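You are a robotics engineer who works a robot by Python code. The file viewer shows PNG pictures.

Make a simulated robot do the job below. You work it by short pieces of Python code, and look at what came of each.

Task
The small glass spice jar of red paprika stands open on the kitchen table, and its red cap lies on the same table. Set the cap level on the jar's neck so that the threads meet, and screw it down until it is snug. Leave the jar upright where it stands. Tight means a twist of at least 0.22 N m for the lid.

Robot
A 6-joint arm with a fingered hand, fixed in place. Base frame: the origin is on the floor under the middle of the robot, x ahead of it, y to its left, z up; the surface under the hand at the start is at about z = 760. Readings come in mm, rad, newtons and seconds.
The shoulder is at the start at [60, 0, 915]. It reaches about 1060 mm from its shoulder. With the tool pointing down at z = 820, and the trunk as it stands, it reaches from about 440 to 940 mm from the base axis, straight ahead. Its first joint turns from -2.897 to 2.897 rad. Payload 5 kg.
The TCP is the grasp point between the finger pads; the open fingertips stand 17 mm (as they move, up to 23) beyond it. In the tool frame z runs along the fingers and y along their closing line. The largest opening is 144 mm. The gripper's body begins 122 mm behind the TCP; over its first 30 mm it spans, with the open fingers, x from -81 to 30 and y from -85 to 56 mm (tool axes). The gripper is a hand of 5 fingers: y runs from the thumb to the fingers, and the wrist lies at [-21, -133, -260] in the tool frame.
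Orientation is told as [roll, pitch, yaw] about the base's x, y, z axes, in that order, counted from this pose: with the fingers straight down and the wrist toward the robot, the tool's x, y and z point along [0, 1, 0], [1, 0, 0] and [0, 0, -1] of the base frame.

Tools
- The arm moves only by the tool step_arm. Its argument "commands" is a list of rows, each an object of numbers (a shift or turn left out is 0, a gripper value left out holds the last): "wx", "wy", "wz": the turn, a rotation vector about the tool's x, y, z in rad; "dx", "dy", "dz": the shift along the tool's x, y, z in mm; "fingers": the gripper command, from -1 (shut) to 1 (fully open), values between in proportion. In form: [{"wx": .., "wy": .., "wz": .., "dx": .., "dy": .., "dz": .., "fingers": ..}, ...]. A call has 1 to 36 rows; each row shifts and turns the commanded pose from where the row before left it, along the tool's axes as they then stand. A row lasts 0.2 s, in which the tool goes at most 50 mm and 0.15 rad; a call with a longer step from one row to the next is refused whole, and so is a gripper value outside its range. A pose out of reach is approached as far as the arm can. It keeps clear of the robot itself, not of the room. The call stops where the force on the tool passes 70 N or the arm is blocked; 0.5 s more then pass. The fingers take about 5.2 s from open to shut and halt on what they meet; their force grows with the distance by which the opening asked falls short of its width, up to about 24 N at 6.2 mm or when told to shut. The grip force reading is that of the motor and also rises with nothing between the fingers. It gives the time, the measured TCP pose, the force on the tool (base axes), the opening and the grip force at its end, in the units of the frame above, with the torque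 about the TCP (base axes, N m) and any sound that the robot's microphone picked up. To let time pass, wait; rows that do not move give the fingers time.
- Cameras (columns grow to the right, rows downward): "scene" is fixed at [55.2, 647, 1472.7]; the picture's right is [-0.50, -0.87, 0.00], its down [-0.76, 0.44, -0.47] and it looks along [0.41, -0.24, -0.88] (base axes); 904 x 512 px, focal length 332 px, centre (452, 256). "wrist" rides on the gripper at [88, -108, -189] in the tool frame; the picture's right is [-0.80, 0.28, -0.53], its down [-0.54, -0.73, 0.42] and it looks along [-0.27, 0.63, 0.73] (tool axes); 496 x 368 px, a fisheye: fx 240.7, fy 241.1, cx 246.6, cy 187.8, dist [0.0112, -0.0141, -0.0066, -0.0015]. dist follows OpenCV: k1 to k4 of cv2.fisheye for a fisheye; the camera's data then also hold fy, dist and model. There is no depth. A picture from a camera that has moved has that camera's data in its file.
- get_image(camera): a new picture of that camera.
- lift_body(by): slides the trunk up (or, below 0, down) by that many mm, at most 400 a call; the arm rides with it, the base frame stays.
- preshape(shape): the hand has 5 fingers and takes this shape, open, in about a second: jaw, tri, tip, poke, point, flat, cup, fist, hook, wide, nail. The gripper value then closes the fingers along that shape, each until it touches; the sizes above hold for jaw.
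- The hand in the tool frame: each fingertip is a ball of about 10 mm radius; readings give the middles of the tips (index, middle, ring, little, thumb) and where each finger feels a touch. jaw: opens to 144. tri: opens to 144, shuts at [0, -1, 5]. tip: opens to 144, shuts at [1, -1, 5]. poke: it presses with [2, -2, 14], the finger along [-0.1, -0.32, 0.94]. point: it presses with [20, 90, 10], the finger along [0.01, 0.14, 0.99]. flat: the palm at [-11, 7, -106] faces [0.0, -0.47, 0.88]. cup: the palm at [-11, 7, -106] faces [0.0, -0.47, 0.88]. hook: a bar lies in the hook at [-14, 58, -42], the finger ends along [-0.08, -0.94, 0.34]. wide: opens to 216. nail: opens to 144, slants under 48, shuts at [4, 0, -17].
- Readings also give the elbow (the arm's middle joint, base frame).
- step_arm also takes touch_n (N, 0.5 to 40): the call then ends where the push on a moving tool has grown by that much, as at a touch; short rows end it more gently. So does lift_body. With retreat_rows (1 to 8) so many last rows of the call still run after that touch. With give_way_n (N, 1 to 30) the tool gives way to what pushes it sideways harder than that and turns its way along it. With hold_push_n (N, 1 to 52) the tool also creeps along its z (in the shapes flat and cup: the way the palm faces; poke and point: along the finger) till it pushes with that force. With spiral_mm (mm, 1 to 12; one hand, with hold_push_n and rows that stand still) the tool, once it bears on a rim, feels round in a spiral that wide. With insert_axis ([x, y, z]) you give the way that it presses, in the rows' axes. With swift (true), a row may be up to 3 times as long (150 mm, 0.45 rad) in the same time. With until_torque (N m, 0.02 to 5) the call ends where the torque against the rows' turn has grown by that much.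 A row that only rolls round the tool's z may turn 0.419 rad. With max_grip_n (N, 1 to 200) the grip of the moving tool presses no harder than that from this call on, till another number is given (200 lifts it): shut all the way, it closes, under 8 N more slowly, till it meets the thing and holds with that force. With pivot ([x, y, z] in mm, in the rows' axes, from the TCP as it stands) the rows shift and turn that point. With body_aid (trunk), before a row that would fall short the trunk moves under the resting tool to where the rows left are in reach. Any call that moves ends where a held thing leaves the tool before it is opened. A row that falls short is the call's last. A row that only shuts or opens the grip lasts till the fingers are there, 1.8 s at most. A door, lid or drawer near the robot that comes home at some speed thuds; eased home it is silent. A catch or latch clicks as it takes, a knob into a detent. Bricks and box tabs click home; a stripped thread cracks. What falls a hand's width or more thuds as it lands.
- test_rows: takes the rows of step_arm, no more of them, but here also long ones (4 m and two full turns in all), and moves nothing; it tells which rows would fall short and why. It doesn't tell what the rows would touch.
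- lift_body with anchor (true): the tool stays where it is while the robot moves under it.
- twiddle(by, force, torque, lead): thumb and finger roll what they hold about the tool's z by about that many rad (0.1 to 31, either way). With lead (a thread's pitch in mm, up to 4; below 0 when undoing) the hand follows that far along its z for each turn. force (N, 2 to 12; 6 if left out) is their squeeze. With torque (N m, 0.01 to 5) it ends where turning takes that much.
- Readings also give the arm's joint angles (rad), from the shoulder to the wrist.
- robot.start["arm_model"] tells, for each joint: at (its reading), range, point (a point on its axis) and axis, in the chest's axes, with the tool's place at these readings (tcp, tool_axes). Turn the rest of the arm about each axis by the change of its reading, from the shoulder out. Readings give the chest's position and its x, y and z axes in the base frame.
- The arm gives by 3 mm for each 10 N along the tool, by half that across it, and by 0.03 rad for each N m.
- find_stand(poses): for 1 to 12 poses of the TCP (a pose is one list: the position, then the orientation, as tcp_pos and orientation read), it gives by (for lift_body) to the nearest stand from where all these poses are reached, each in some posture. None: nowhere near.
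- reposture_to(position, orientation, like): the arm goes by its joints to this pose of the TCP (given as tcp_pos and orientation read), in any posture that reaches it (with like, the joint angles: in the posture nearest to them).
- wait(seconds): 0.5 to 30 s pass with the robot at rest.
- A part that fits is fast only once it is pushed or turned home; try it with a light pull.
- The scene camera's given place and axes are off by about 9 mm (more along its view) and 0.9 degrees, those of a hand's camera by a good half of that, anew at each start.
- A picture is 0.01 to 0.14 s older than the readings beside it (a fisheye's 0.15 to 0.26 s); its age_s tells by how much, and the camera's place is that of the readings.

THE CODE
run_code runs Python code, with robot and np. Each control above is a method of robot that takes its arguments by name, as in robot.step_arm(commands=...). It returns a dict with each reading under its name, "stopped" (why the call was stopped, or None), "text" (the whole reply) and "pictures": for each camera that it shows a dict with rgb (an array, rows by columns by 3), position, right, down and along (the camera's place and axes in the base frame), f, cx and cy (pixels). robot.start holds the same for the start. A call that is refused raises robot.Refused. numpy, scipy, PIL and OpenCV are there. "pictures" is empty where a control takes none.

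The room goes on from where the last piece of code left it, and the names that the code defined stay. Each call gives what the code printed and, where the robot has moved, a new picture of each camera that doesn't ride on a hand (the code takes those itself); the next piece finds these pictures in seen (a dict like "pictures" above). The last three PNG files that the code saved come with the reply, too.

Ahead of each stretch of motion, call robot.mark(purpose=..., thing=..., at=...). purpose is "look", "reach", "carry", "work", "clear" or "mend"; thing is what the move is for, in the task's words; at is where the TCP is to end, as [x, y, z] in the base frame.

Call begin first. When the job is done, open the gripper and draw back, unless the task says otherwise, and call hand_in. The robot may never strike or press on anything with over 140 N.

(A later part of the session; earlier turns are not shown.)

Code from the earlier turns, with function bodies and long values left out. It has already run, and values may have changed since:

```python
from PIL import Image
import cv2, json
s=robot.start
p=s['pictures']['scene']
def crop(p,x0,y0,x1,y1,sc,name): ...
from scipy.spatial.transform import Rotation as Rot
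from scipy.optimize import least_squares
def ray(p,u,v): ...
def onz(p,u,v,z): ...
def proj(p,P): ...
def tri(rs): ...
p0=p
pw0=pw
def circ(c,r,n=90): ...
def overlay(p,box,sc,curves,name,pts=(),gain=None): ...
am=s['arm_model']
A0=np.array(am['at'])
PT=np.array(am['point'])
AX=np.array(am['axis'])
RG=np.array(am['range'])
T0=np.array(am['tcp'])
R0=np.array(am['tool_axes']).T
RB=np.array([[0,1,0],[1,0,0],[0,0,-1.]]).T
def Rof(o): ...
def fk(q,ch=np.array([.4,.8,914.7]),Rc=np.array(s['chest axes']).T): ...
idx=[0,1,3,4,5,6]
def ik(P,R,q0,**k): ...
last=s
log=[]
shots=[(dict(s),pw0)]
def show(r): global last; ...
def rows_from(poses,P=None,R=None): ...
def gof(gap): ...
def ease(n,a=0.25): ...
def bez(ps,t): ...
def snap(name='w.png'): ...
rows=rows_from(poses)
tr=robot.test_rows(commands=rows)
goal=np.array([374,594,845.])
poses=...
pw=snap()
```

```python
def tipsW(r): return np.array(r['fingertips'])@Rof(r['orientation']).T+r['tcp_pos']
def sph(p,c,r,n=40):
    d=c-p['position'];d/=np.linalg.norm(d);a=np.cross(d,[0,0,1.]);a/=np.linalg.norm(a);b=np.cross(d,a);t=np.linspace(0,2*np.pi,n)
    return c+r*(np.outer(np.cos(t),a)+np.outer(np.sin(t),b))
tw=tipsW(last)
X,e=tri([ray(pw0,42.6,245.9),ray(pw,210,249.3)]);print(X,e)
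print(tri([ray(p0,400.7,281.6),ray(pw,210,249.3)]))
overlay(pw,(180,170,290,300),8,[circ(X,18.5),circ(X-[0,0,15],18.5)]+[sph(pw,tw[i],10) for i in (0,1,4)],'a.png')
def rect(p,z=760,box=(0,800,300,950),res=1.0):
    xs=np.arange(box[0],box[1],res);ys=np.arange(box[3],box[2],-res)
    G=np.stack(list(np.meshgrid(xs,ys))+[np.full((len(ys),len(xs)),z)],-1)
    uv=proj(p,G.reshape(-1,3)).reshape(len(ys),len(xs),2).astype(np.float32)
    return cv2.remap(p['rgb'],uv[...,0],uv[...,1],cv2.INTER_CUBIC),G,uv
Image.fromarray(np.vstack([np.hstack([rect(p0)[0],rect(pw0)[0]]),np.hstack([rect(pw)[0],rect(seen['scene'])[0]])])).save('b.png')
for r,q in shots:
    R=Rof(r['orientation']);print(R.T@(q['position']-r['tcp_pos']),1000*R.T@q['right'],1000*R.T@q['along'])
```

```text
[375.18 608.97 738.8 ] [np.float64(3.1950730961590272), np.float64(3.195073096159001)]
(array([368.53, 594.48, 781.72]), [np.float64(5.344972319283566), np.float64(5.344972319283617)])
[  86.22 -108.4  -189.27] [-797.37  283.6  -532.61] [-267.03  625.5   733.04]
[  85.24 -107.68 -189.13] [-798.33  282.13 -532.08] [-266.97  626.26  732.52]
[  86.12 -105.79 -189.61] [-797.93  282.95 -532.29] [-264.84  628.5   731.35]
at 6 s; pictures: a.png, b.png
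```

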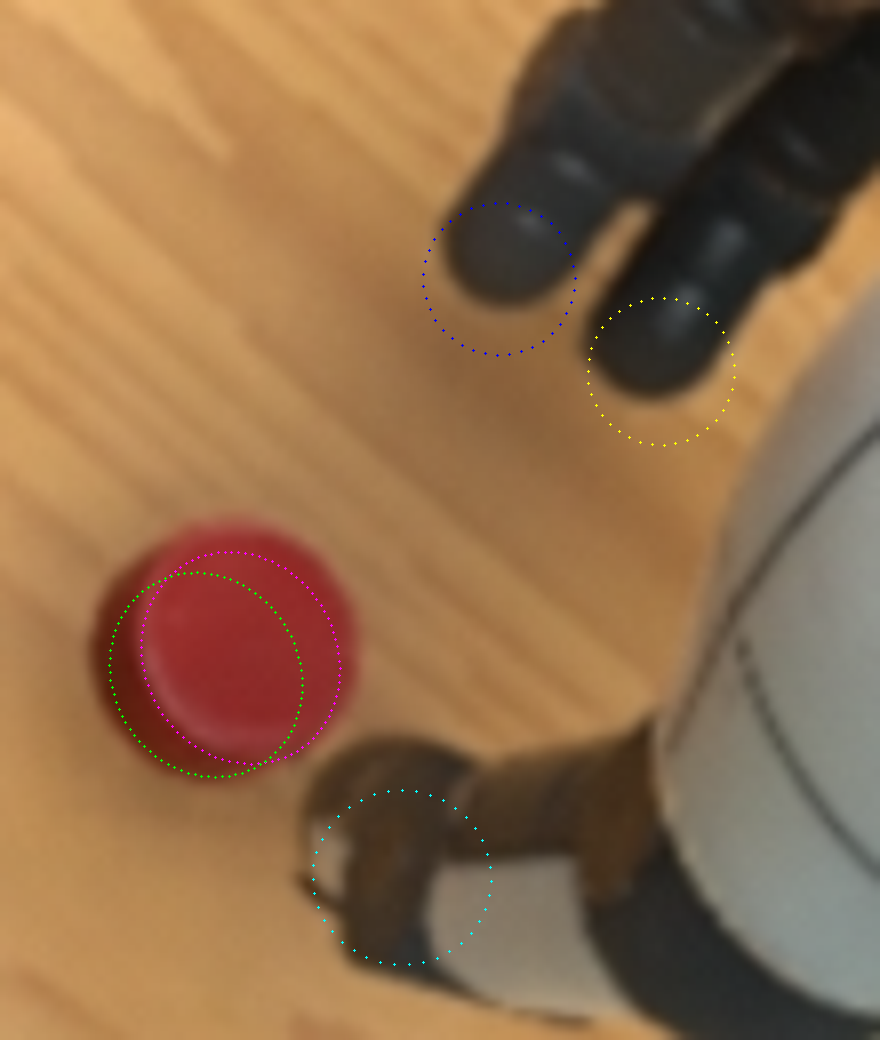

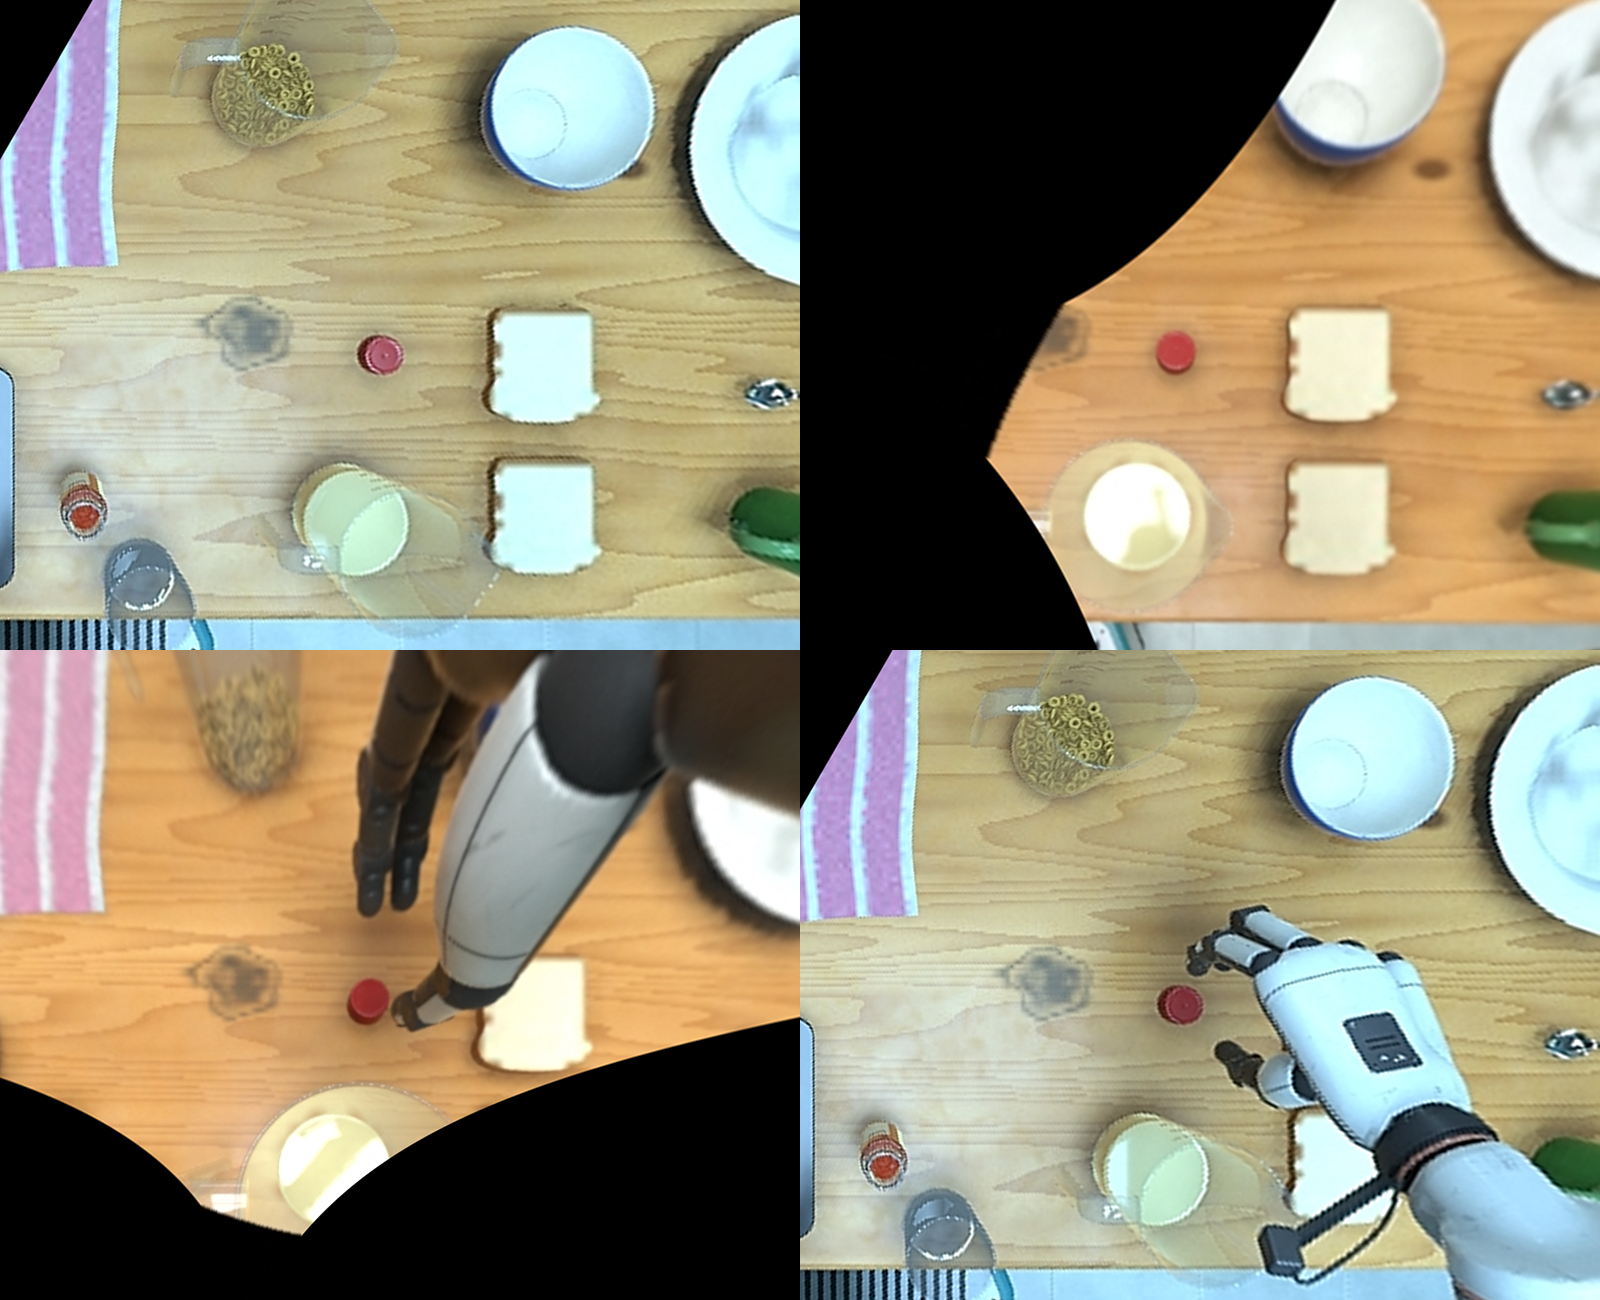

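```python
for r,q in shots: print(q['position'],1000*q['right'],1000*q['along'])
def avg(cam,n=6):
    ps=[robot.get_image(camera=cam)['pictures'][cam] for _ in range(n)]
    q=dict(ps[-1]);q['rgb']=np.mean([x['rgb'] for x in ps],0).round().astype(np.uint8)
    return q,ps
pw1,ps=avg('wrist');print([x['position'] for x in ps])
ps1,_=avg('scene')
def hp(im):
    g=np.log(im.astype(np.float32)[...,1]+10)
    return cv2.GaussianBlur(g,(0,0),1.5)-cv2.GaussianBlur(g,(0,0),7)
def match(pa,pb,z=760,box=(-100,900,330,950),H=28,S=20,step=28,thr=.72,maskf=None):
    A,G,ua=rect(pa,z,box);B,_,ub=rect(pb,z,box)
    def wood(im,scene):
        h=cv2.cvtColor(cv2.GaussianBlur(im,(0,0),1),cv2.COLOR_RGB2HSV).astype(int)
        if scene: m=(h[...,0]>10)&(h[...,0]<75)&(h[...,2]>90)&(h[...,2]<240)
        else: m=(h[...,0]>7)&(h[...,0]<19)&(h[...,1]>60)&(h[...,2]>95)
        m|=(np.hypot(G[...,0]-243,G[...,1]-618)<55)&(h[...,2]>70)
        return m
    ma=wood(A,'model' not in pa);mb=wood(B,'model' not in pb)
    a=hp(A);b=hp(B);out=[]
    for y in range(H+S,A.shape[0]-H-S,step):
        for x in range(H+S,A.shape[1]-H-S,step):
            if ma[y-H-3:y+H+4,x-H-3:x+H+4].mean()<.985 or mb[y-H-3:y+H+4,x-H-3:x+H+4].mean()<.985: continue
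            c=cv2.matchTemplate(b[y-H-S:y+H+S+1,x-H-S:x+H+S+1],a[y-H:y+H+1,x-H:x+H+1],cv2.TM_CCOEFF_NORMED)
            j,i=np.unravel_index(c.argmax(),c.shape)
            if c[j,i]<thr or min(i,j)<2 or max(i,j)>2*S-2: continue
            gx=(c[j,i+1]-c[j,i-1])/2;gy=(c[j+1,i]-c[j-1,i])/2
            Hs=-np.array([[c[j,i+1]+c[j,i-1]-2*c[j,i],(c[j+1,i+1]+c[j-1,i-1]-c[j+1,i-1]-c[j-1,i+1])/4],[0,c[j+1,i]+c[j-1,i]-2*c[j,i]]]);Hs[1,0]=Hs[0,1]
            ev,V=np.linalg.eigh(Hs)
            if ev[0]<=1e-4: continue
            d=np.linalg.solve(Hs,[gx,gy])
            if abs(d).max()>1.5: continue
            Pa=G[y,x];Pb=Pa+[i-S+d[0],-(j-S+d[1]),0]
            W=np.diag(np.sqrt(ev/ev[1])*[0.6,1])@V.T@np.diag([1,-1])
            out.append((proj(pa,Pa)[0],proj(pb,Pb)[0],W,Pa,Pb,c[j,i]))
    return out
for a,b,n in ((p0,pw0,'s-w0'),(ps1,pw1,'s-w1'),(pw0,pw1,'w0-w1')):
    m=match(a,b);print(n,len(m))
    for x in m[::3]: print(x[3][:2],(x[4]-x[3])[:2],round(float(x[5]),2),np.linalg.norm(x[2][0]).round(2))
overlay(pw0,(185,140,305,340),5,[sph(pw0,tipsW(s)[i],10) for i in (0,1,4,2)],'a.png')
overlay(ps1,(340,225,440,305),10,[sph(ps1,tw[i],10) for i in (0,1,4)],'b.png')
```

```text
[ 361.3  454.2 1208.8] [ 283.6 -796.3  534.2] [ 625.5 -268.5 -732.5]
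[ 362.2  453.8 1209.1] [ 283.2 -796.2  534.7] [ 624.8 -269.9 -732.7]
[ 304.8  473.4 1033. ] [734.3 416.  536.5] [ 157.8  663.9 -731. ]
[array([ 304.8,  473.4, 1033. ]), array([ 304.8,  473.4, 1033. ]), array([ 304.8,  473.4, 1033. ]), array([ 304.8,  473.4, 1033. ]), array([ 304.8,  473.4, 1033. ]), array([ 304.8,  473.4, 1033. ])]
s-w0 84
[452. 734.] [1.8  0.17] 0.93 0.18
[620. 734.] [ 2.3  -1.35] 0.85 0.09
[452. 706.] [ 0.92 -0.27] 0.94 0.15
[536. 706.] [ 1.67 -0.93] 0.94 0.13
[620. 706.] [ 2.49 -1.71] 0.94 0.09
[424. 678.] [ 0.5  -0.26] 0.95 0.13
[508. 678.] [ 1.26 -0.97] 0.93 0.11
[592. 678.] [ 1.65 -1.65] 0.94 0.2
[676. 678.] [ 0.98 -2.97] 0.9 0.17
[424. 650.] [ 0.16 -0.8 ] 0.94 0.12
[648. 650.] [ 1.12 -2.54] 0.9 0.16
[732. 650.] [ 4.39 -2.67] 0.75 0.09
[648. 622.] [ 0.92 -2.72] 0.9 0.15
[732. 622.] [ 0.56 -3.39] 0.88 0.11
[312. 594.] [-1.88 -0.54] 0.93 0.29
[676. 594.] [ 0.17 -3.11] 0.91 0.17
[844. 594.] [-3.26 -2.93] 0.84 0.13
[452. 566.] [-5.16 -1.6 ] 0.77 0.22
[704. 566.] [-0.52 -3.65] 0.93 0.17
[424. 538.] [-1.15 -1.88] 0.96 0.19
[676. 538.] [-0.67 -3.55] 0.95 0.11
[452. 510.] [-1.49 -2.26] 0.91 0.13
[676. 510.] [-0.89 -3.7 ] 0.95 0.1
[760. 510.] [-3.23 -4.08] 0.9 0.05
[844. 510.] [-1.89 -4.49] 0.87 0.11
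[648. 482.] [-1.72 -3.52] 0.92 0.15
[648. 454.] [-2.56 -3.5 ] 0.88 0.28
[676. 426.] [-1.15 -3.99] 0.72 0.29
s-w1 89
[340. 902.] [-7.91  1.38] 0.82 0.21
[144. 790.] [-11.29   3.74] 0.97 0.5
[312. 790.] [-9.52  1.13] 0.78 0.32
[200. 762.] [-10.59   2.25] 0.95 0.25
[284. 762.] [-9.81  1.  ] 0.94 0.25
[172. 734.] [-10.94   2.37] 0.94 0.13
[256. 734.] [-10.21   1.18] 0.94 0.16
[172. 706.] [-11.29   2.08] 0.95 0.1
[256. 706.] [-10.66   0.92] 0.95 0.13
[648. 706.] [-10.89  -4.46] 0.85 0.13
[228. 678.] [-11.09   0.96] 0.97 0.15
[312. 678.] [-10.1   -0.02] 0.96 0.19
[ 32. 650.] [-14.44   3.  ] 0.88 0.15
[116. 650.] [-12.58   2.11] 0.93 0.17
[200. 650.] [-11.79   1.07] 0.98 0.3
[284. 650.] [-10.95   0.2 ] 0.97 0.3
[648. 650.] [-12.13  -4.22] 0.89 0.14
[  4. 622.] [-13.37   3.08] 0.83 0.1
[ 88. 622.] [-13.46   2.16] 0.9 0.21
[172. 622.] [-11.96   1.07] 0.92 0.17
[256. 622.] [-11.31   0.43] 0.97 0.44
[676. 622.] [-12.87  -4.44] 0.92 0.12
[760. 622.] [-18.15  -4.97] 0.75 0.1
[144. 594.] [-11.74   1.11] 0.79 0.16
[228. 594.] [-11.79   0.35] 0.94 0.42
[312. 594.] [-11.22  -0.71] 0.95 0.26
[228. 566.] [-12.02   0.02] 0.89 0.3
[312. 566.] [-10.61  -0.8 ] 0.9 0.18
[284. 538.] [-11.27  -0.97] 0.89 0.17
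[200. 482.] [-10.22  -0.92] 0.84 0.09
w0-w1 23
[648. 706.] [-9.19 -2.54] 0.93 0.1
[368. 650.] [-7.96 -0.15] 0.83 0.09
[648. 650.] [-13.18  -1.71] 0.98 0.14
[312. 622.] [-9.78 -0.56] 0.79 0.26
[704. 622.] [-14.73  -1.66] 0.96 0.11
[284. 594.] [-8.98 -0.01] 0.79 0.36
[284. 566.] [-9.2   0.01] 0.98 0.24
[284. 538.] [-8.7  -0.11] 0.94 0.18
at 6 s; pictures: a.png, b.png
```

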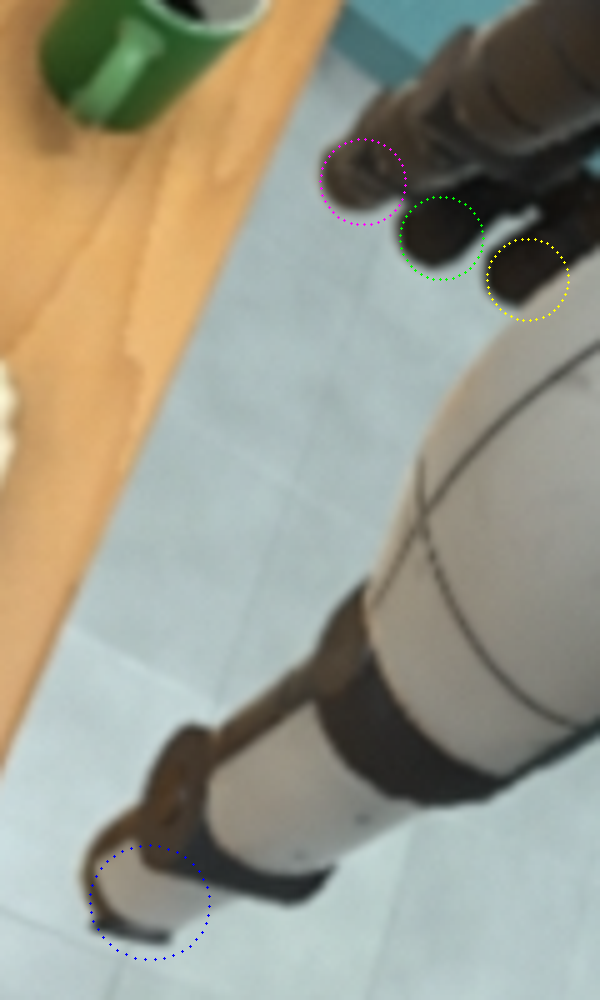

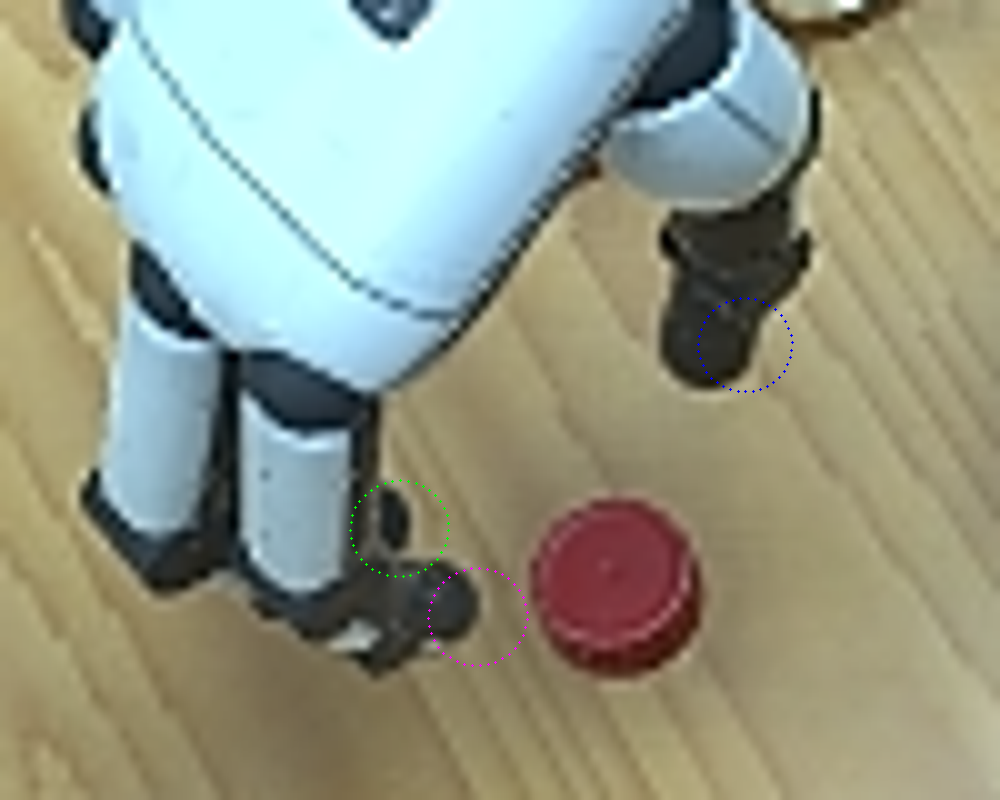

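```python
def corr(p,*xs):
    q=dict(p);Rc=np.stack([p['right'],p['down'],p['along']],1);U,_,Vt=np.linalg.svd(Rc);Rc=U@Vt;pos=np.array(p['position'],float)
    for x in xs:
        pos=pos+Rc@x[:3];Rc=Rc@Rot.from_rotvec(x[3:6]/1000).as_matrix()
    q.update(position=pos,right=Rc[:,0],down=Rc[:,1],along=Rc[:,2]);return q
def norm_xy(p,uv):
    uv=np.array(uv,float).reshape(-1,2)
    if p.get('model')=='fisheye':
        x=(uv[:,0]-p['cx'])/p['f'];y=(uv[:,1]-p['cy'])/p['fy'];td=np.hypot(x,y);th=td.copy();k=p['dist']
        for _ in range(20): th=td/(1+k[0]*th**2+k[1]*th**4+k[2]*th**6+k[3]*th**8)
        return np.stack([np.sin(th)*x/td,np.sin(th)*y/td,np.cos(th)],1)
    return np.c_[(uv-[p['cx'],p['cy']])/p['f'],np.ones(len(uv))]
def onz2(p,n,z):
    d=n@np.stack([p['right'],p['down'],p['along']]);return p['position']+d*((z-p['position'][2])/d[:,2])[:,None]
W=[pw0,pw1]   # wrist views
r1=dict(last)
M=[]
def addm(ia,ib,pa,pb,**k):
    m=match(pa,pb,**k)
    if len(m)>2: M.append((ia,ib,norm_xy(pa,[x[0] for x in m]),norm_xy(pb,[x[1] for x in m]),np.array([x[2] for x in m])))
    return len(m)
addm(-1,0,p0,pw0,thr=.85);addm(-1,1,ps1,pw1,thr=.85);addm(0,1,pw0,pw1,thr=.85)
t0=tipsW(s)
F=[(-1,tw[0],(383.35,284.55),.7),(-1,tw[1],(376.55,276.55),.9),(-1,tw[4],(410.15,258.85),.7),
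(1,tw[0],(242.95,200.45),1.8),(1,tw[1],(260.8,211.7),1.8),(1,tw[4],(227.7,271.8),2.2),
(0,t0[0],(255.6,174.4),1.8),(0,t0[1],(271.2,186.4),1.8),(0,t0[4],(212.2,315.2),2.5)]
def cams(x):
    return [corr(w,x[6:12],x[13+6*i:19+6*i]) for i,w in enumerate(W)]+[corr(p0,x[:6])]
ZP=[760,5]
def resid(x,useF=True):
    C=cams(x);z=760+x[12]
    out=[x[:6]/[5,5,8,9,9,9],x[6:12]/[3,3,4.5,5,5,5],[(z-ZP[0])/ZP[1]],(x[13:].reshape(-1,6)/[.6,.6,.6,1.2,1.2,1.2]).ravel()]
    for ia,ib,na,nb,Wt in M:
        d=(onz2(C[ia],na,z)-onz2(C[ib],nb,z))[:,:2];e=np.einsum('nij,nj->ni',Wt,d).ravel()/.25
        out.append(np.sign(e)*np.sqrt(np.log1p(e**2)))
    if useF:
        for i,P,uv,sg in F: out.append((proj(C[i],P)[0]-uv)/sg)
    return np.concatenate(out)
for useF in (False,True):
    so=least_squares(resid,np.zeros(13+6*len(W)),args=(useF,));xb=so.x;C=cams(xb)
    sd=np.sqrt(np.diag(np.linalg.inv(so.jac.T@so.jac)))
    print(xb,sd,np.sqrt(np.mean(so.fun**2)),sep='\n')
    print([ (proj(C[i],P)[0]-uv).round(1).tolist() for i,P,uv,sg in F])
    X,e=tri([ray(C[0],42.6,245.9),ray(C[1],210.3,249.0),ray(C[-1],400.7,281.6)]);print(X,e)
C[-1]['rgb']=ps1['rgb']
overlay(C[1],(185,228,235,275),18,[circ(X,18.5),circ([X[0],X[1],760+xb[12]],18.5)],'a.png')
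overlay(C[-1],(385,267,420,302),24,[circ(X,18.5),circ([X[0],X[1],760+xb[12]],18.5)],'b.png')
```

```text
[ 8.09 -3.2  -4.15 -7.27  1.86  7.91 -0.23  5.06 -2.78 -1.69  4.83 -3.94  0.79 -0.15  0.08 -0.09  0.16  0.3  -0.11  0.14  0.12  0.05 -0.26 -0.02 -0.12]
[2.03 1.79 3.69 1.72 2.68 3.89 1.55 1.31 2.06 2.45 2.14 3.13 3.12 0.59 0.59 0.58 1.01 1.1  1.01 0.59 0.59 0.58 1.01 1.09 0.99]
0.42701645790688464
[[0.1, 1.1], [-0.9, 0.4], [-0.3, -0.4], [-2.1, -1.6], [0.1, -1.1], [0.8, 0.6], [0.6, -3.0], [0.5, -3.7], [1.3, -2.3]]
[369.95 589.39 777.07] [np.float64(0.5716221527554427), np.float64(0.668066947847451), np.float64(0.34287056537783794)]
[ 9.53 -3.14 -7.18 -6.98 -0.46  3.47  0.52  4.2  -3.82  0.77  2.71 -7.53  1.01 -0.03 -0.15 -0.27  0.33  0.28 -0.2   0.05  0.32  0.21 -0.29 -0.12 -0.24]
[1.81 1.32 2.22 1.66 2.33 2.99 0.78 0.77 1.08 2.03 1.72 2.36 1.66 0.55 0.56 0.53 1.01 1.07 0.98 0.55 0.56 0.53 1.   1.07 0.98]
0.4457793015822512
[[0.4, 0.7], [-0.6, 0.0], [0.0, -0.6], [-2.2, -0.4], [-0.1, 0.0], [0.4, 1.4], [0.4, -1.4], [0.2, -2.0], [0.5, -1.5]]
[369.53 590.2  777.28] [np.float64(0.5876472681204773), np.float64(0.6948749233871885), np.float64(0.3252567923707545)]
at 6 s; pictures: a.png, b.png
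```

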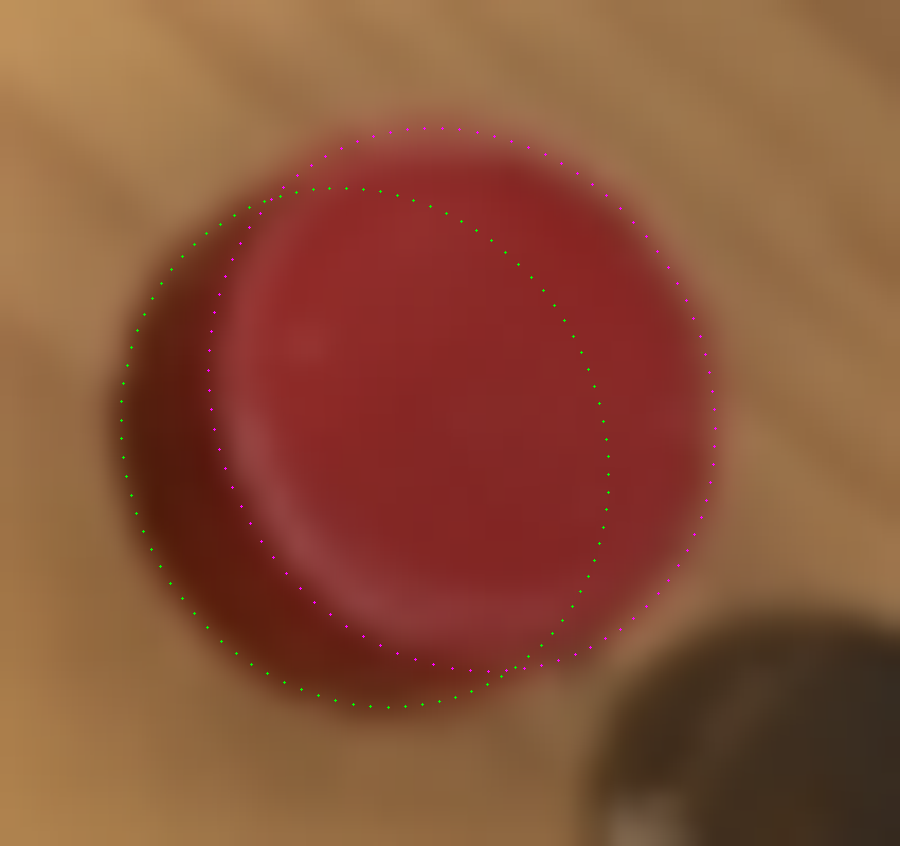

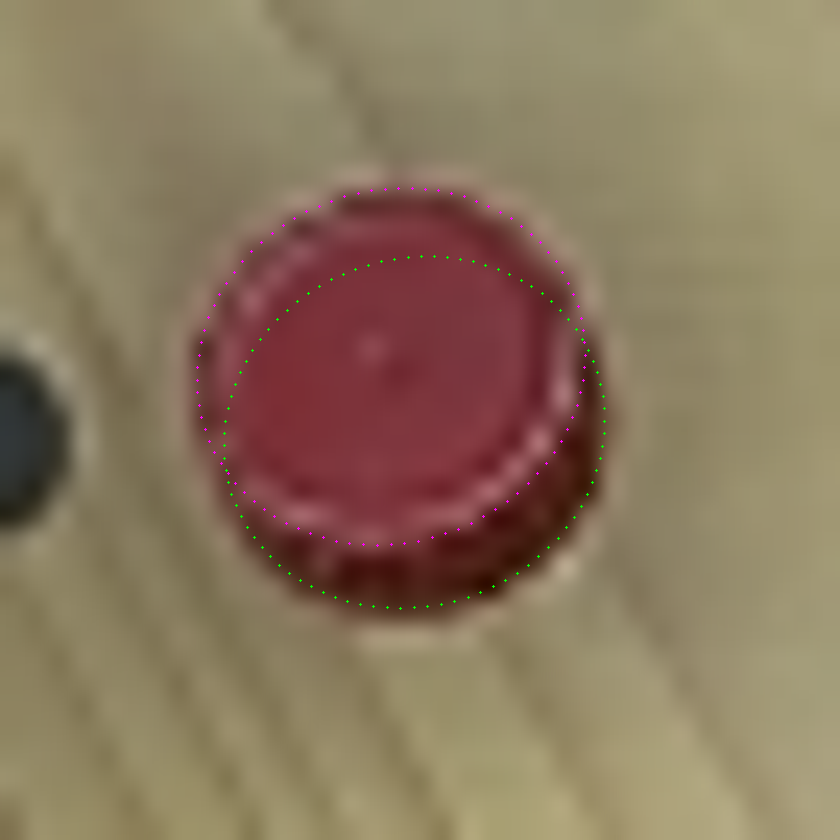

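```python
g=np.array([369.9,587.8,776.5]);P=np.array(last['tcp_pos'])
poses=[(bez([P,[g[0],g[1],820],[g[0],g[1],800],g],t),Rof([0,0,np.radians(100)]),gof(50)) for t in np.r_[np.arange(1,13)/12.6,1]]
show(robot.step_arm(commands=rows_from(poses),touch_n=4))
pw2,_=avg('wrist',3);r2=dict(last)
crop(pw2,0,0,496,368,2,'w.png')
c2=corr(pw2,xb[6:12]);t2=tipsW(last)
overlay(c2,(200,180,290,290),9,[circ(X,18.5),circ([X[0],X[1],760.5],18.5)]+[sph(c2,t2[i],9) for i in (0,1,4)],'a.png')
```

```text
t: 8.7
tcp_pos: [370.1, 587.4, 778.4]
orientation: [0.006, -0.003, 1.752]
force: [0.5, -0.5, -0.3]
torque: [-0.01, 0.02, 0.02]
finger_gap: 49.5
grasp_force: 0.1
shape: tri
fingertips: [[11.9, 35.2, 5.8], [-12.4, 34.9, 6.2], [-34.2, -10.2, -78.2], [-52.4, -12.1, -86.5], [-0.3, -36.2, 4.5]]
joint angles: [-0.909, 0.497, 0.0, 1.588, 0.517, 0.857, -1.548]
elbow: [181.4, 159.2, 1207.5]
joints allow a turn about the tool's z of: [0.349, -1.222]
trunk travel left (down, up): [-324.0, 266.0]
chest position: [1.2, 1.4, 915.3]
chest axes: [[1.0, 0.0, -0.0006], [0.0, 1.0, -0.002], [0.0006, 0.002, 1.0]]
at 9 s; pictures: scene, w.png, a.png
```

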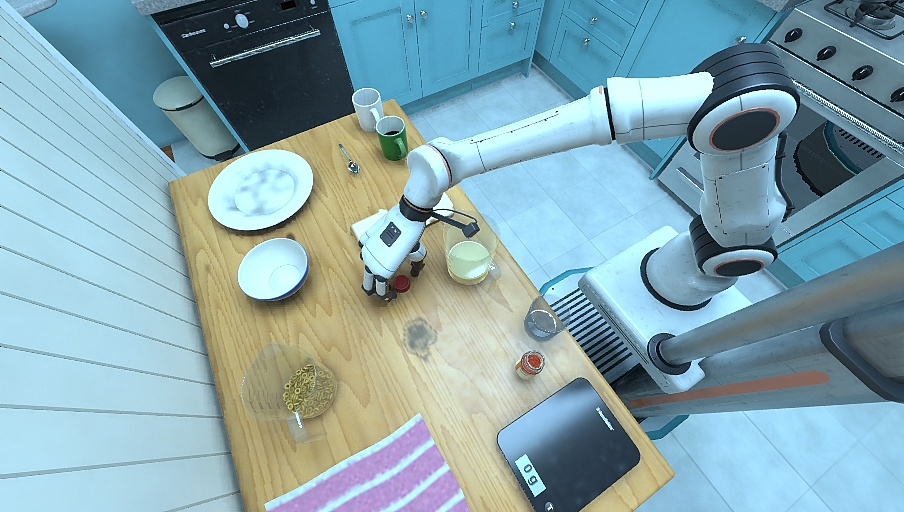

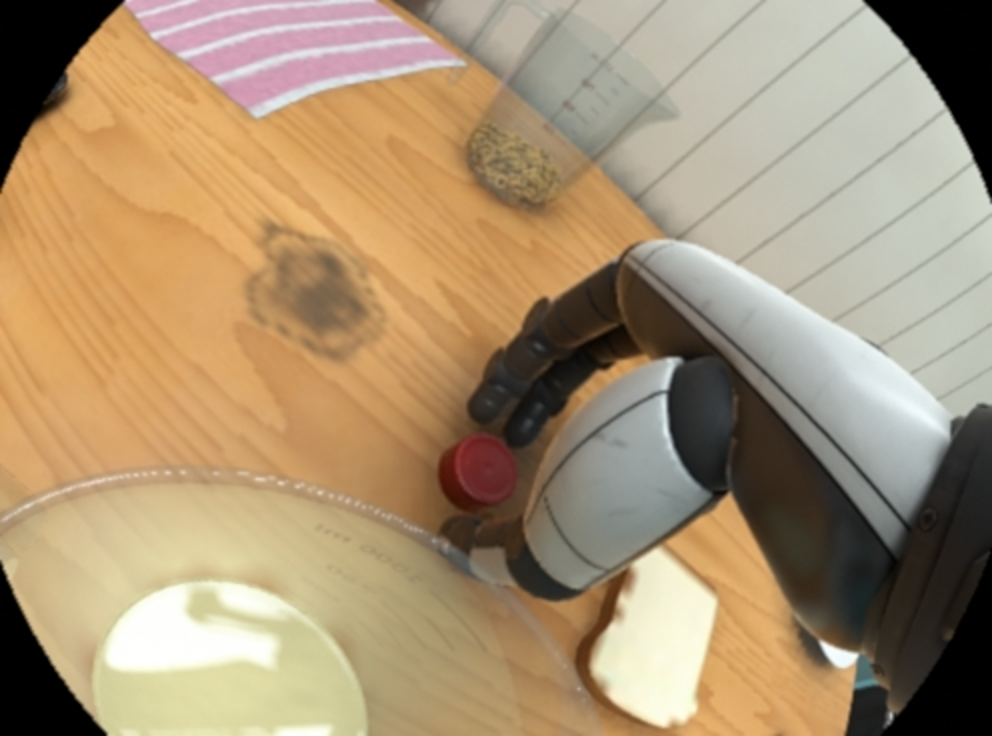

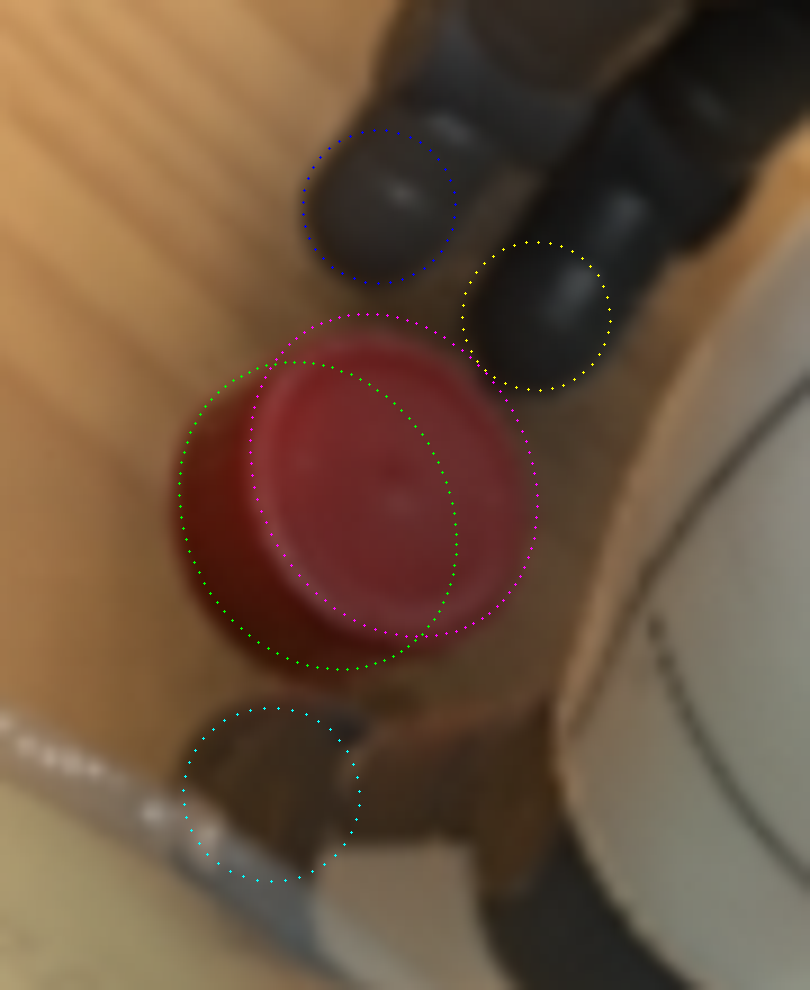

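```python
W.append(pw2);RD=[dict(s),r1,r2]
print(addm(-1,2,ps1,pw2,thr=.85),addm(1,2,pw1,pw2,thr=.9))
def solve():
    global xb,C
    x0=np.r_[xb,np.zeros(13+6*len(W)-len(xb))]
    so=least_squares(resid,x0);xb=so.x;C=cams(xb)
    print(xb[:13],xb[13:].reshape(-1,6),np.sqrt(np.mean(so.fun**2)),sep='\n')
solve()
def Rcam(p): return np.stack([p['right'],p['down'],p['along']],1)
def mount():
    ts=[];Rs=[]
    for r,q in list(zip(RD,W))+[shots[1]]:
        q=corr(q,xb[6:12]);R=Rof(r['orientation']);ts.append(R.T@(q['position']-r['tcp_pos']));Rs.append(R.T@Rcam(q))
    Rm=Rot.from_matrix(Rs).mean()
    print('mount',np.array(ts),[(1000*(Rot.from_matrix(a)*Rm.inv()).as_rotvec()).round(1).tolist() for a in Rs])
    return np.mean(ts,0),Rm.as_matrix()
tm,Rm=mount()
def toolpose(c):
    R=Rcam(c)@Rm.T;return c['position']-R@tm,R
def eul(R): return Rot.from_matrix(R@RB.T).as_euler('xyz')
for i in range(len(W)):
    P,R=toolpose(C[i]);print(P,1000*eul(R),RD[i]['tcp_pos'],RD[i]['orientation'])
    Pf,Rf,_=fk(np.array(RD[i]['joint angles']),np.array(RD[i]['chest position']),np.array(RD[i]['chest axes']).T);print('  fk',Pf,1000*eul(Rf))
X,e=tri([ray(C[0],42.6,245.9),ray(C[1],210.3,249.6),ray(C[-1],400.7,281.6),ray(C[2],243.1,234.0)]);print(X,e)
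P,R=toolpose(C[2]);print(R.T@(X-P))
```

```text
64 95
[ 9.22 -2.34 -9.87 -6.46 -0.32  3.54  0.8   3.74 -4.36  1.33  3.25 -7.03 -1.16]
[[ 0.01 -0.03 -0.01  0.07  0.52 -0.4 ]
 [-0.3   1.03  1.08 -1.4  -0.75 -0.73]
 [ 0.33 -0.85 -1.15  1.41  0.42  0.72]]
0.48841700452589115
mount [[  84.73 -113.62 -191.31]
 [  84.61 -111.01 -191.62]
 [  85.12 -112.21 -190.74]
 [  83.75 -112.9  -191.15]] [[1.3, -0.2, 0.6], [-2.1, 1.5, -0.9], [0.8, -2.1, -1.3], [0.0, 0.9, 1.6]]
[ 468.28  367.58 1019.78] [-2.83  1.1  -0.48] [469.7, 367.6, 1019.7] [-0.002, 0.0, 0.0]
  fk [ 468.59  364.89 1019.79] [1.35 0.52 0.93]
[372.68 593.66 842.68] [  -4.83    1.58 1743.98] [372.7, 592.2, 843.7] [-0.006, 0.002, 1.743]
  fk [373.5  591.55 846.33] [  -4.28   -1.31 1742.39]
[369.09 587.7  779.53] [   4.43   -3.77 1753.4 ] [370.1, 587.4, 778.4] [0.006, -0.003, 1.752]
  fk [371.04 585.86 780.18] [   3.3    -4.4  1751.01]
[370.37 590.78 775.15] [np.float64(0.39239248112832686), np.float64(0.36650495074466183), np.float64(0.2624776191965272), np.float64(0.30751067196870874)]
[-1.84  2.78  4.38]
at 9 s; pictures: none, as the robot has not moved
```

```python
P=np.array(last['tcp_pos']);d=np.array([1.3,0.6,-4.8])
poses=[(P+d*t,Rof([0.006-0.003*t,-0.003+0.0025*t,1.752]),None) for t in (.45,.8,1)]
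show(robot.step_arm(commands=rows_from(poses),touch_n=3))
pw3,_=avg('wrist',3);W.append(pw3);RD.append(dict(last))
print(addm(-1,3,ps1,pw3,thr=.85),addm(1,3,pw1,pw3,thr=.9));solve();tm,Rm=mount()
X,e=tri([ray(C[0],42.6,245.9),ray(C[1],210.3,249.6),ray(C[-1],400.7,281.6),ray(C[2],243.1,234.0)]);print(X,e)
P,R=toolpose(C[3]);print(P,1000*eul(R),R.T@(X-P))
t3=np.array(last['fingertips'])@R.T+P
overlay(C[3],(200,180,290,290),9,[circ(X,18.5),circ([X[0],X[1],760+xb[12]],18.5)]+[sph(C[3],t3[i],9) for i in (0,1,4)],'a.png')
```

```text
t: 9.9
tcp_pos: [372.0, 588.9, 777.8]
orientation: [0.005, -0.003, 1.752]
force: [0.0, 0.1, 1.1]
torque: [0.01, -0.02, 0.0]
finger_gap: 51.4
grasp_force: 0.0
shape: tri
fingertips: [[12.5, 35.6, 5.0], [-12.4, 34.9, 6.2], [-34.2, -10.2, -78.2], [-52.4, -12.1, -86.5], [-0.3, -36.2, 4.5]]
touch: [-, [-19.2, 32.1, 16.8], -, -, -]
joint angles: [-0.909, 0.503, 0.0, 1.583, 0.518, 0.857, -1.552]
elbow: [186.9, 162.0, 1207.9]
joints allow a turn about the tool's z of: [0.349, -1.222]
trunk travel left (down, up): [-324.0, 266.0]
chest position: [1.1, 1.4, 915.3]
chest axes: [[1.0, 0.0, -0.0006], [0.0, 1.0, -0.0019], [0.0006, 0.0019, 1.0]]
stopped in row 3: the force on the tool changed by as much as was asked; the commanded pose now lies on the row's line, as far along as the tool got
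63 96
[ 9.29 -2.   -9.09 -5.87 -0.4   3.3   0.9   3.58 -3.99  1.19  2.72 -7.49 -1.  ]
[[-0.03  0.   -0.05  0.06  0.75 -0.37]
 [-0.29  1.28  0.73 -1.47 -0.66 -0.52]
 [ 0.32 -0.59 -1.53  1.47  0.59  0.95]
 [ 0.04 -0.55  0.78  0.01 -0.52 -0.49]]
0.4648874161793238
mount [[  84.64 -113.24 -191.17]
 [  84.52 -110.63 -191.48]
 [  85.03 -111.83 -190.6 ]
 [  85.66 -114.13 -190.08]
 [  83.66 -112.53 -191.01]] [[1.7, 0.1, 0.6], [-1.8, 1.8, -0.8], [1.1, -1.9, -1.3], [-1.3, -1.1, -0.2], [0.4, 1.1, 1.7]]
[370.43 590.6  775.25] [np.float64(0.40884636786080425), np.float64(0.3545896627798742), np.float64(0.23480585824999878), np.float64(0.3225288926655596)]
[371.19 588.24 776.89] [   3.98   -3.93 1752.79] [0.3  2.46 1.65]
at 10 s; pictures: scene, a.png
```

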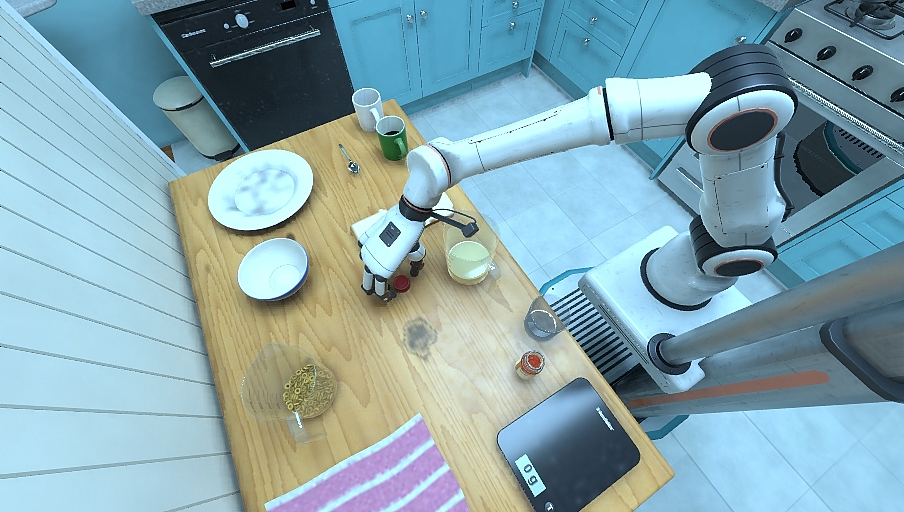

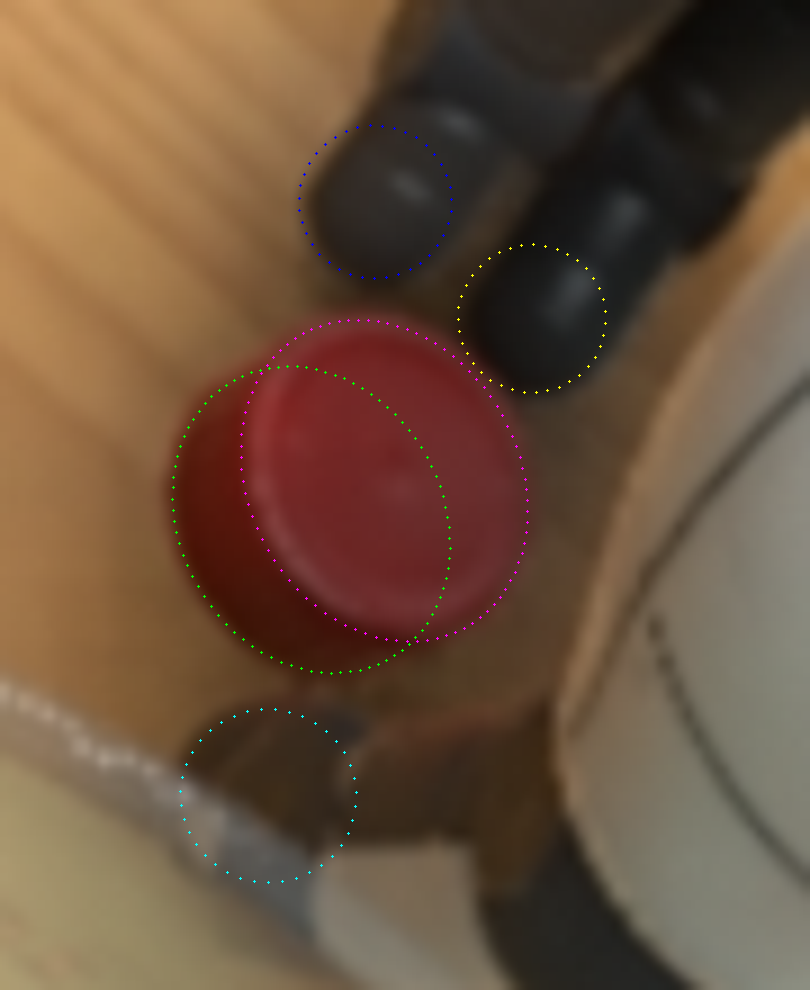

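```python
show(robot.step_arm(commands=[dict(fingers=-1),dict(fingers=-1)]))
pw4,_=avg('wrist',3);r4=dict(last)
c4=corr(pw4,xb[6:12]);P,R=toolpose(c4);t3=np.array(last['fingertips'])@R.T+P
overlay(c4,(200,180,290,290),9,[circ(X,18.5),circ([X[0],X[1],760+xb[12]],18.5)]+[sph(c4,t3[i],9) for i in (0,1,4)],'a.png')
q,_=avg('scene',3);crop(q,360,245,440,315,12,'b.png')
```

```text
t: 11.8
tcp_pos: [371.9, 588.8, 778.1]
orientation: [0.005, -0.002, 1.752]
force: [0.2, 0.5, 0.9]
mean force: [0.08, -0.24, 1.2]
torque: [-0.05, 0.04, 0.01]
finger_gap: 28.7
grasp_force: 16.7
shape: tri
fingertips: [[13.3, 25.9, 6.5], [-13.2, 23.0, 5.2], [-34.9, -9.0, -89.0], [-50.7, -9.8, -97.2], [0.9, -25.9, 3.6]]
touch: [[10.7, 18.5, 5.0], [-7.1, 17.4, 4.5], -, -, [2.4, -19.1, 5.1]]
joint angles: [-0.909, 0.503, 0.0, 1.583, 0.517, 0.859, -1.548]
elbow: [186.9, 162.0, 1207.9]
joints allow a turn about the tool's z of: [0.349, -1.222]
trunk travel left (down, up): [-324.0, 266.0]
chest position: [1.1, 1.4, 915.3]
chest axes: [[1.0, 0.0001, -0.0006], [-0.0001, 1.0, -0.0019], [0.0006, 0.0019, 1.0]]
at 12 s; pictures: scene, a.png, b.png
```

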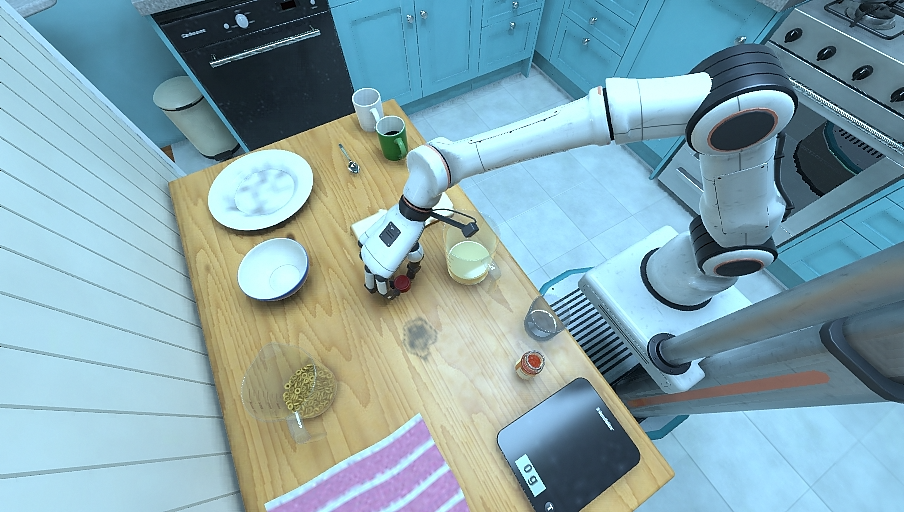

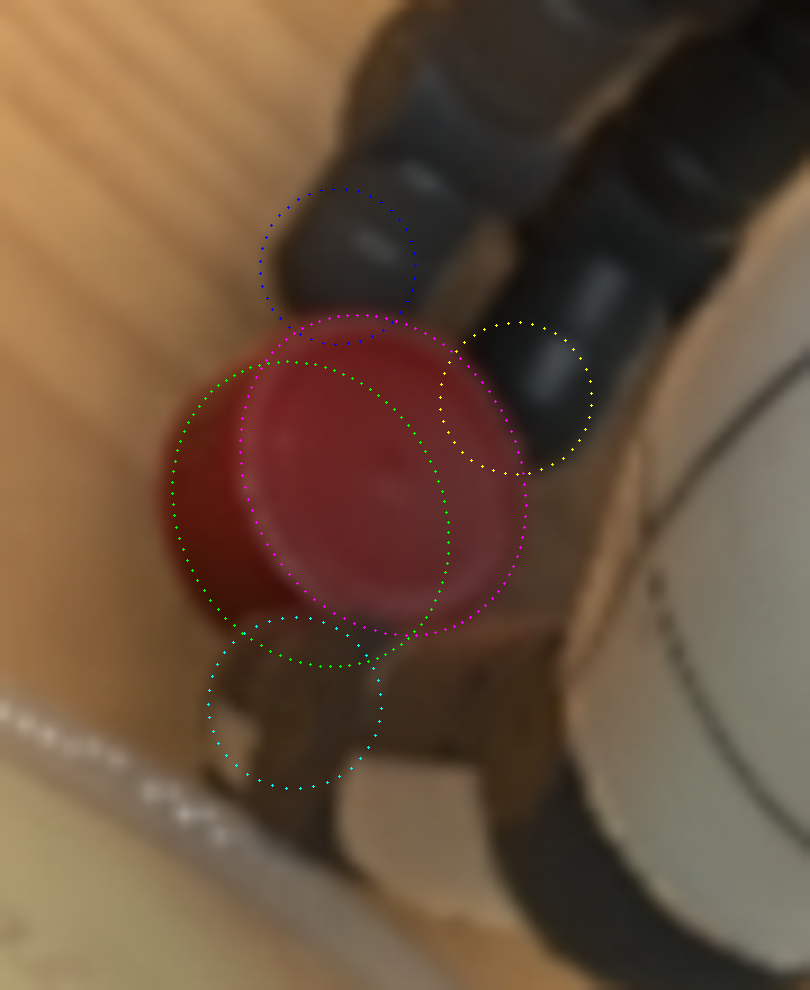

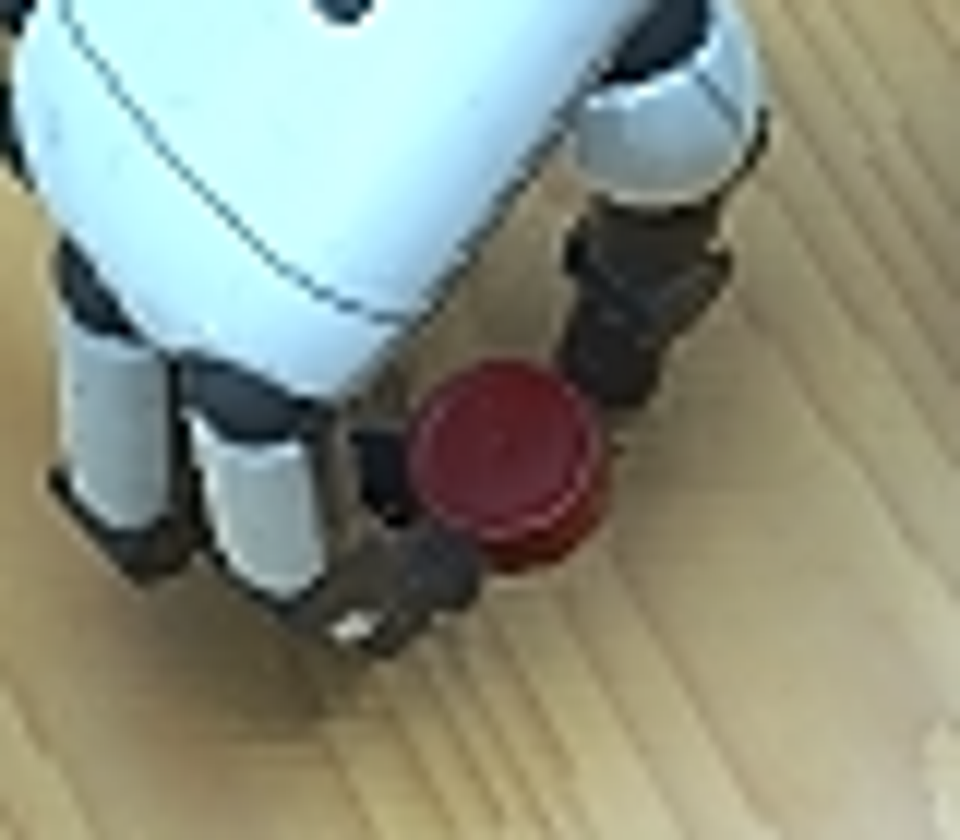

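```python
cs=corr(ps1,xb[:6])
print([onz(cs,505+540/18-.5,340+370/18-.5,z) for z in (830,840,850)])
J=onz(cs,534.5,360.05,840)
overlay(cs,(505,340,555,390),18,[circ(J,15.5),circ([J[0],J[1],760],22),circ([J[0],J[1],820],22)],'a.png')
print('glass',onz(cs,550.5,312.2,850),'jug',onz(cs,472,235,895))
P=np.array(last['tcp_pos'])
for y0 in (180,190):
    poses=[(bez([P,P+[0,0,120],[200,570,945],[J[0],J[1],915]],t),Rof([0,0,np.radians(100.4+(y0-100.4)*t**1.5)]),None) for t in ease(20)]
    poses+=[(np.array([J[0],J[1],850]),Rof([0,0,np.radians(y)]),None) for y in range(y0,-125,-20)]
    rows=rows_from(poses);print(len(rows),max(np.linalg.norm([r['dx'],r['dy'],r['dz']]) for r in rows[:20]),max(abs(r['wz']) for r in rows[:20]))
    print(robot.test_rows(commands=rows[:36])['text'])
```

```text
[array([ 71.78, 446.54, 830.  ]), array([ 71.42, 449.51, 840.  ]), array([ 71.06, 452.48, 850.  ])]
glass [128.83 370.18 850.  ] jug [335.56 426.35 895.  ]
36 32.09042511350547 0.12425217551474697
would fall short: row 30, 31, 32, 33, 34, 35, 36 (row 30: the arm would meet the robot's body; short by 0.0 mm and 0.244 rad; another posture of the arm reaches the last pose; with body_aid the robot looks for a place from which the rows are in reach)
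fingertips at the last pose, as now bent (base frame): [[68.0, 421.0, 841.0], [47.0, 437.0, 842.0], [44.0, 475.0, 936.0], [30.0, 483.0, 944.0], [83.0, 472.0, 843.0]]
36 32.090425113505454 0.13986174530303153
would fall short: row 30, 31, 32, 33, 34, 35, 36 (row 30: the arm would meet the robot's body; short by 1.0 mm and 0.087 rad; another posture of the arm reaches the last pose; with body_aid the robot looks for a place from which the rows are in reach)
fingertips at the last pose, as now bent (base frame): [[73.0, 421.0, 841.0], [50.0, 433.0, 842.0], [40.0, 470.0, 936.0], [25.0, 475.0, 944.0], [79.0, 474.0, 843.0]]
at 12 s; pictures: scene, a.png
```

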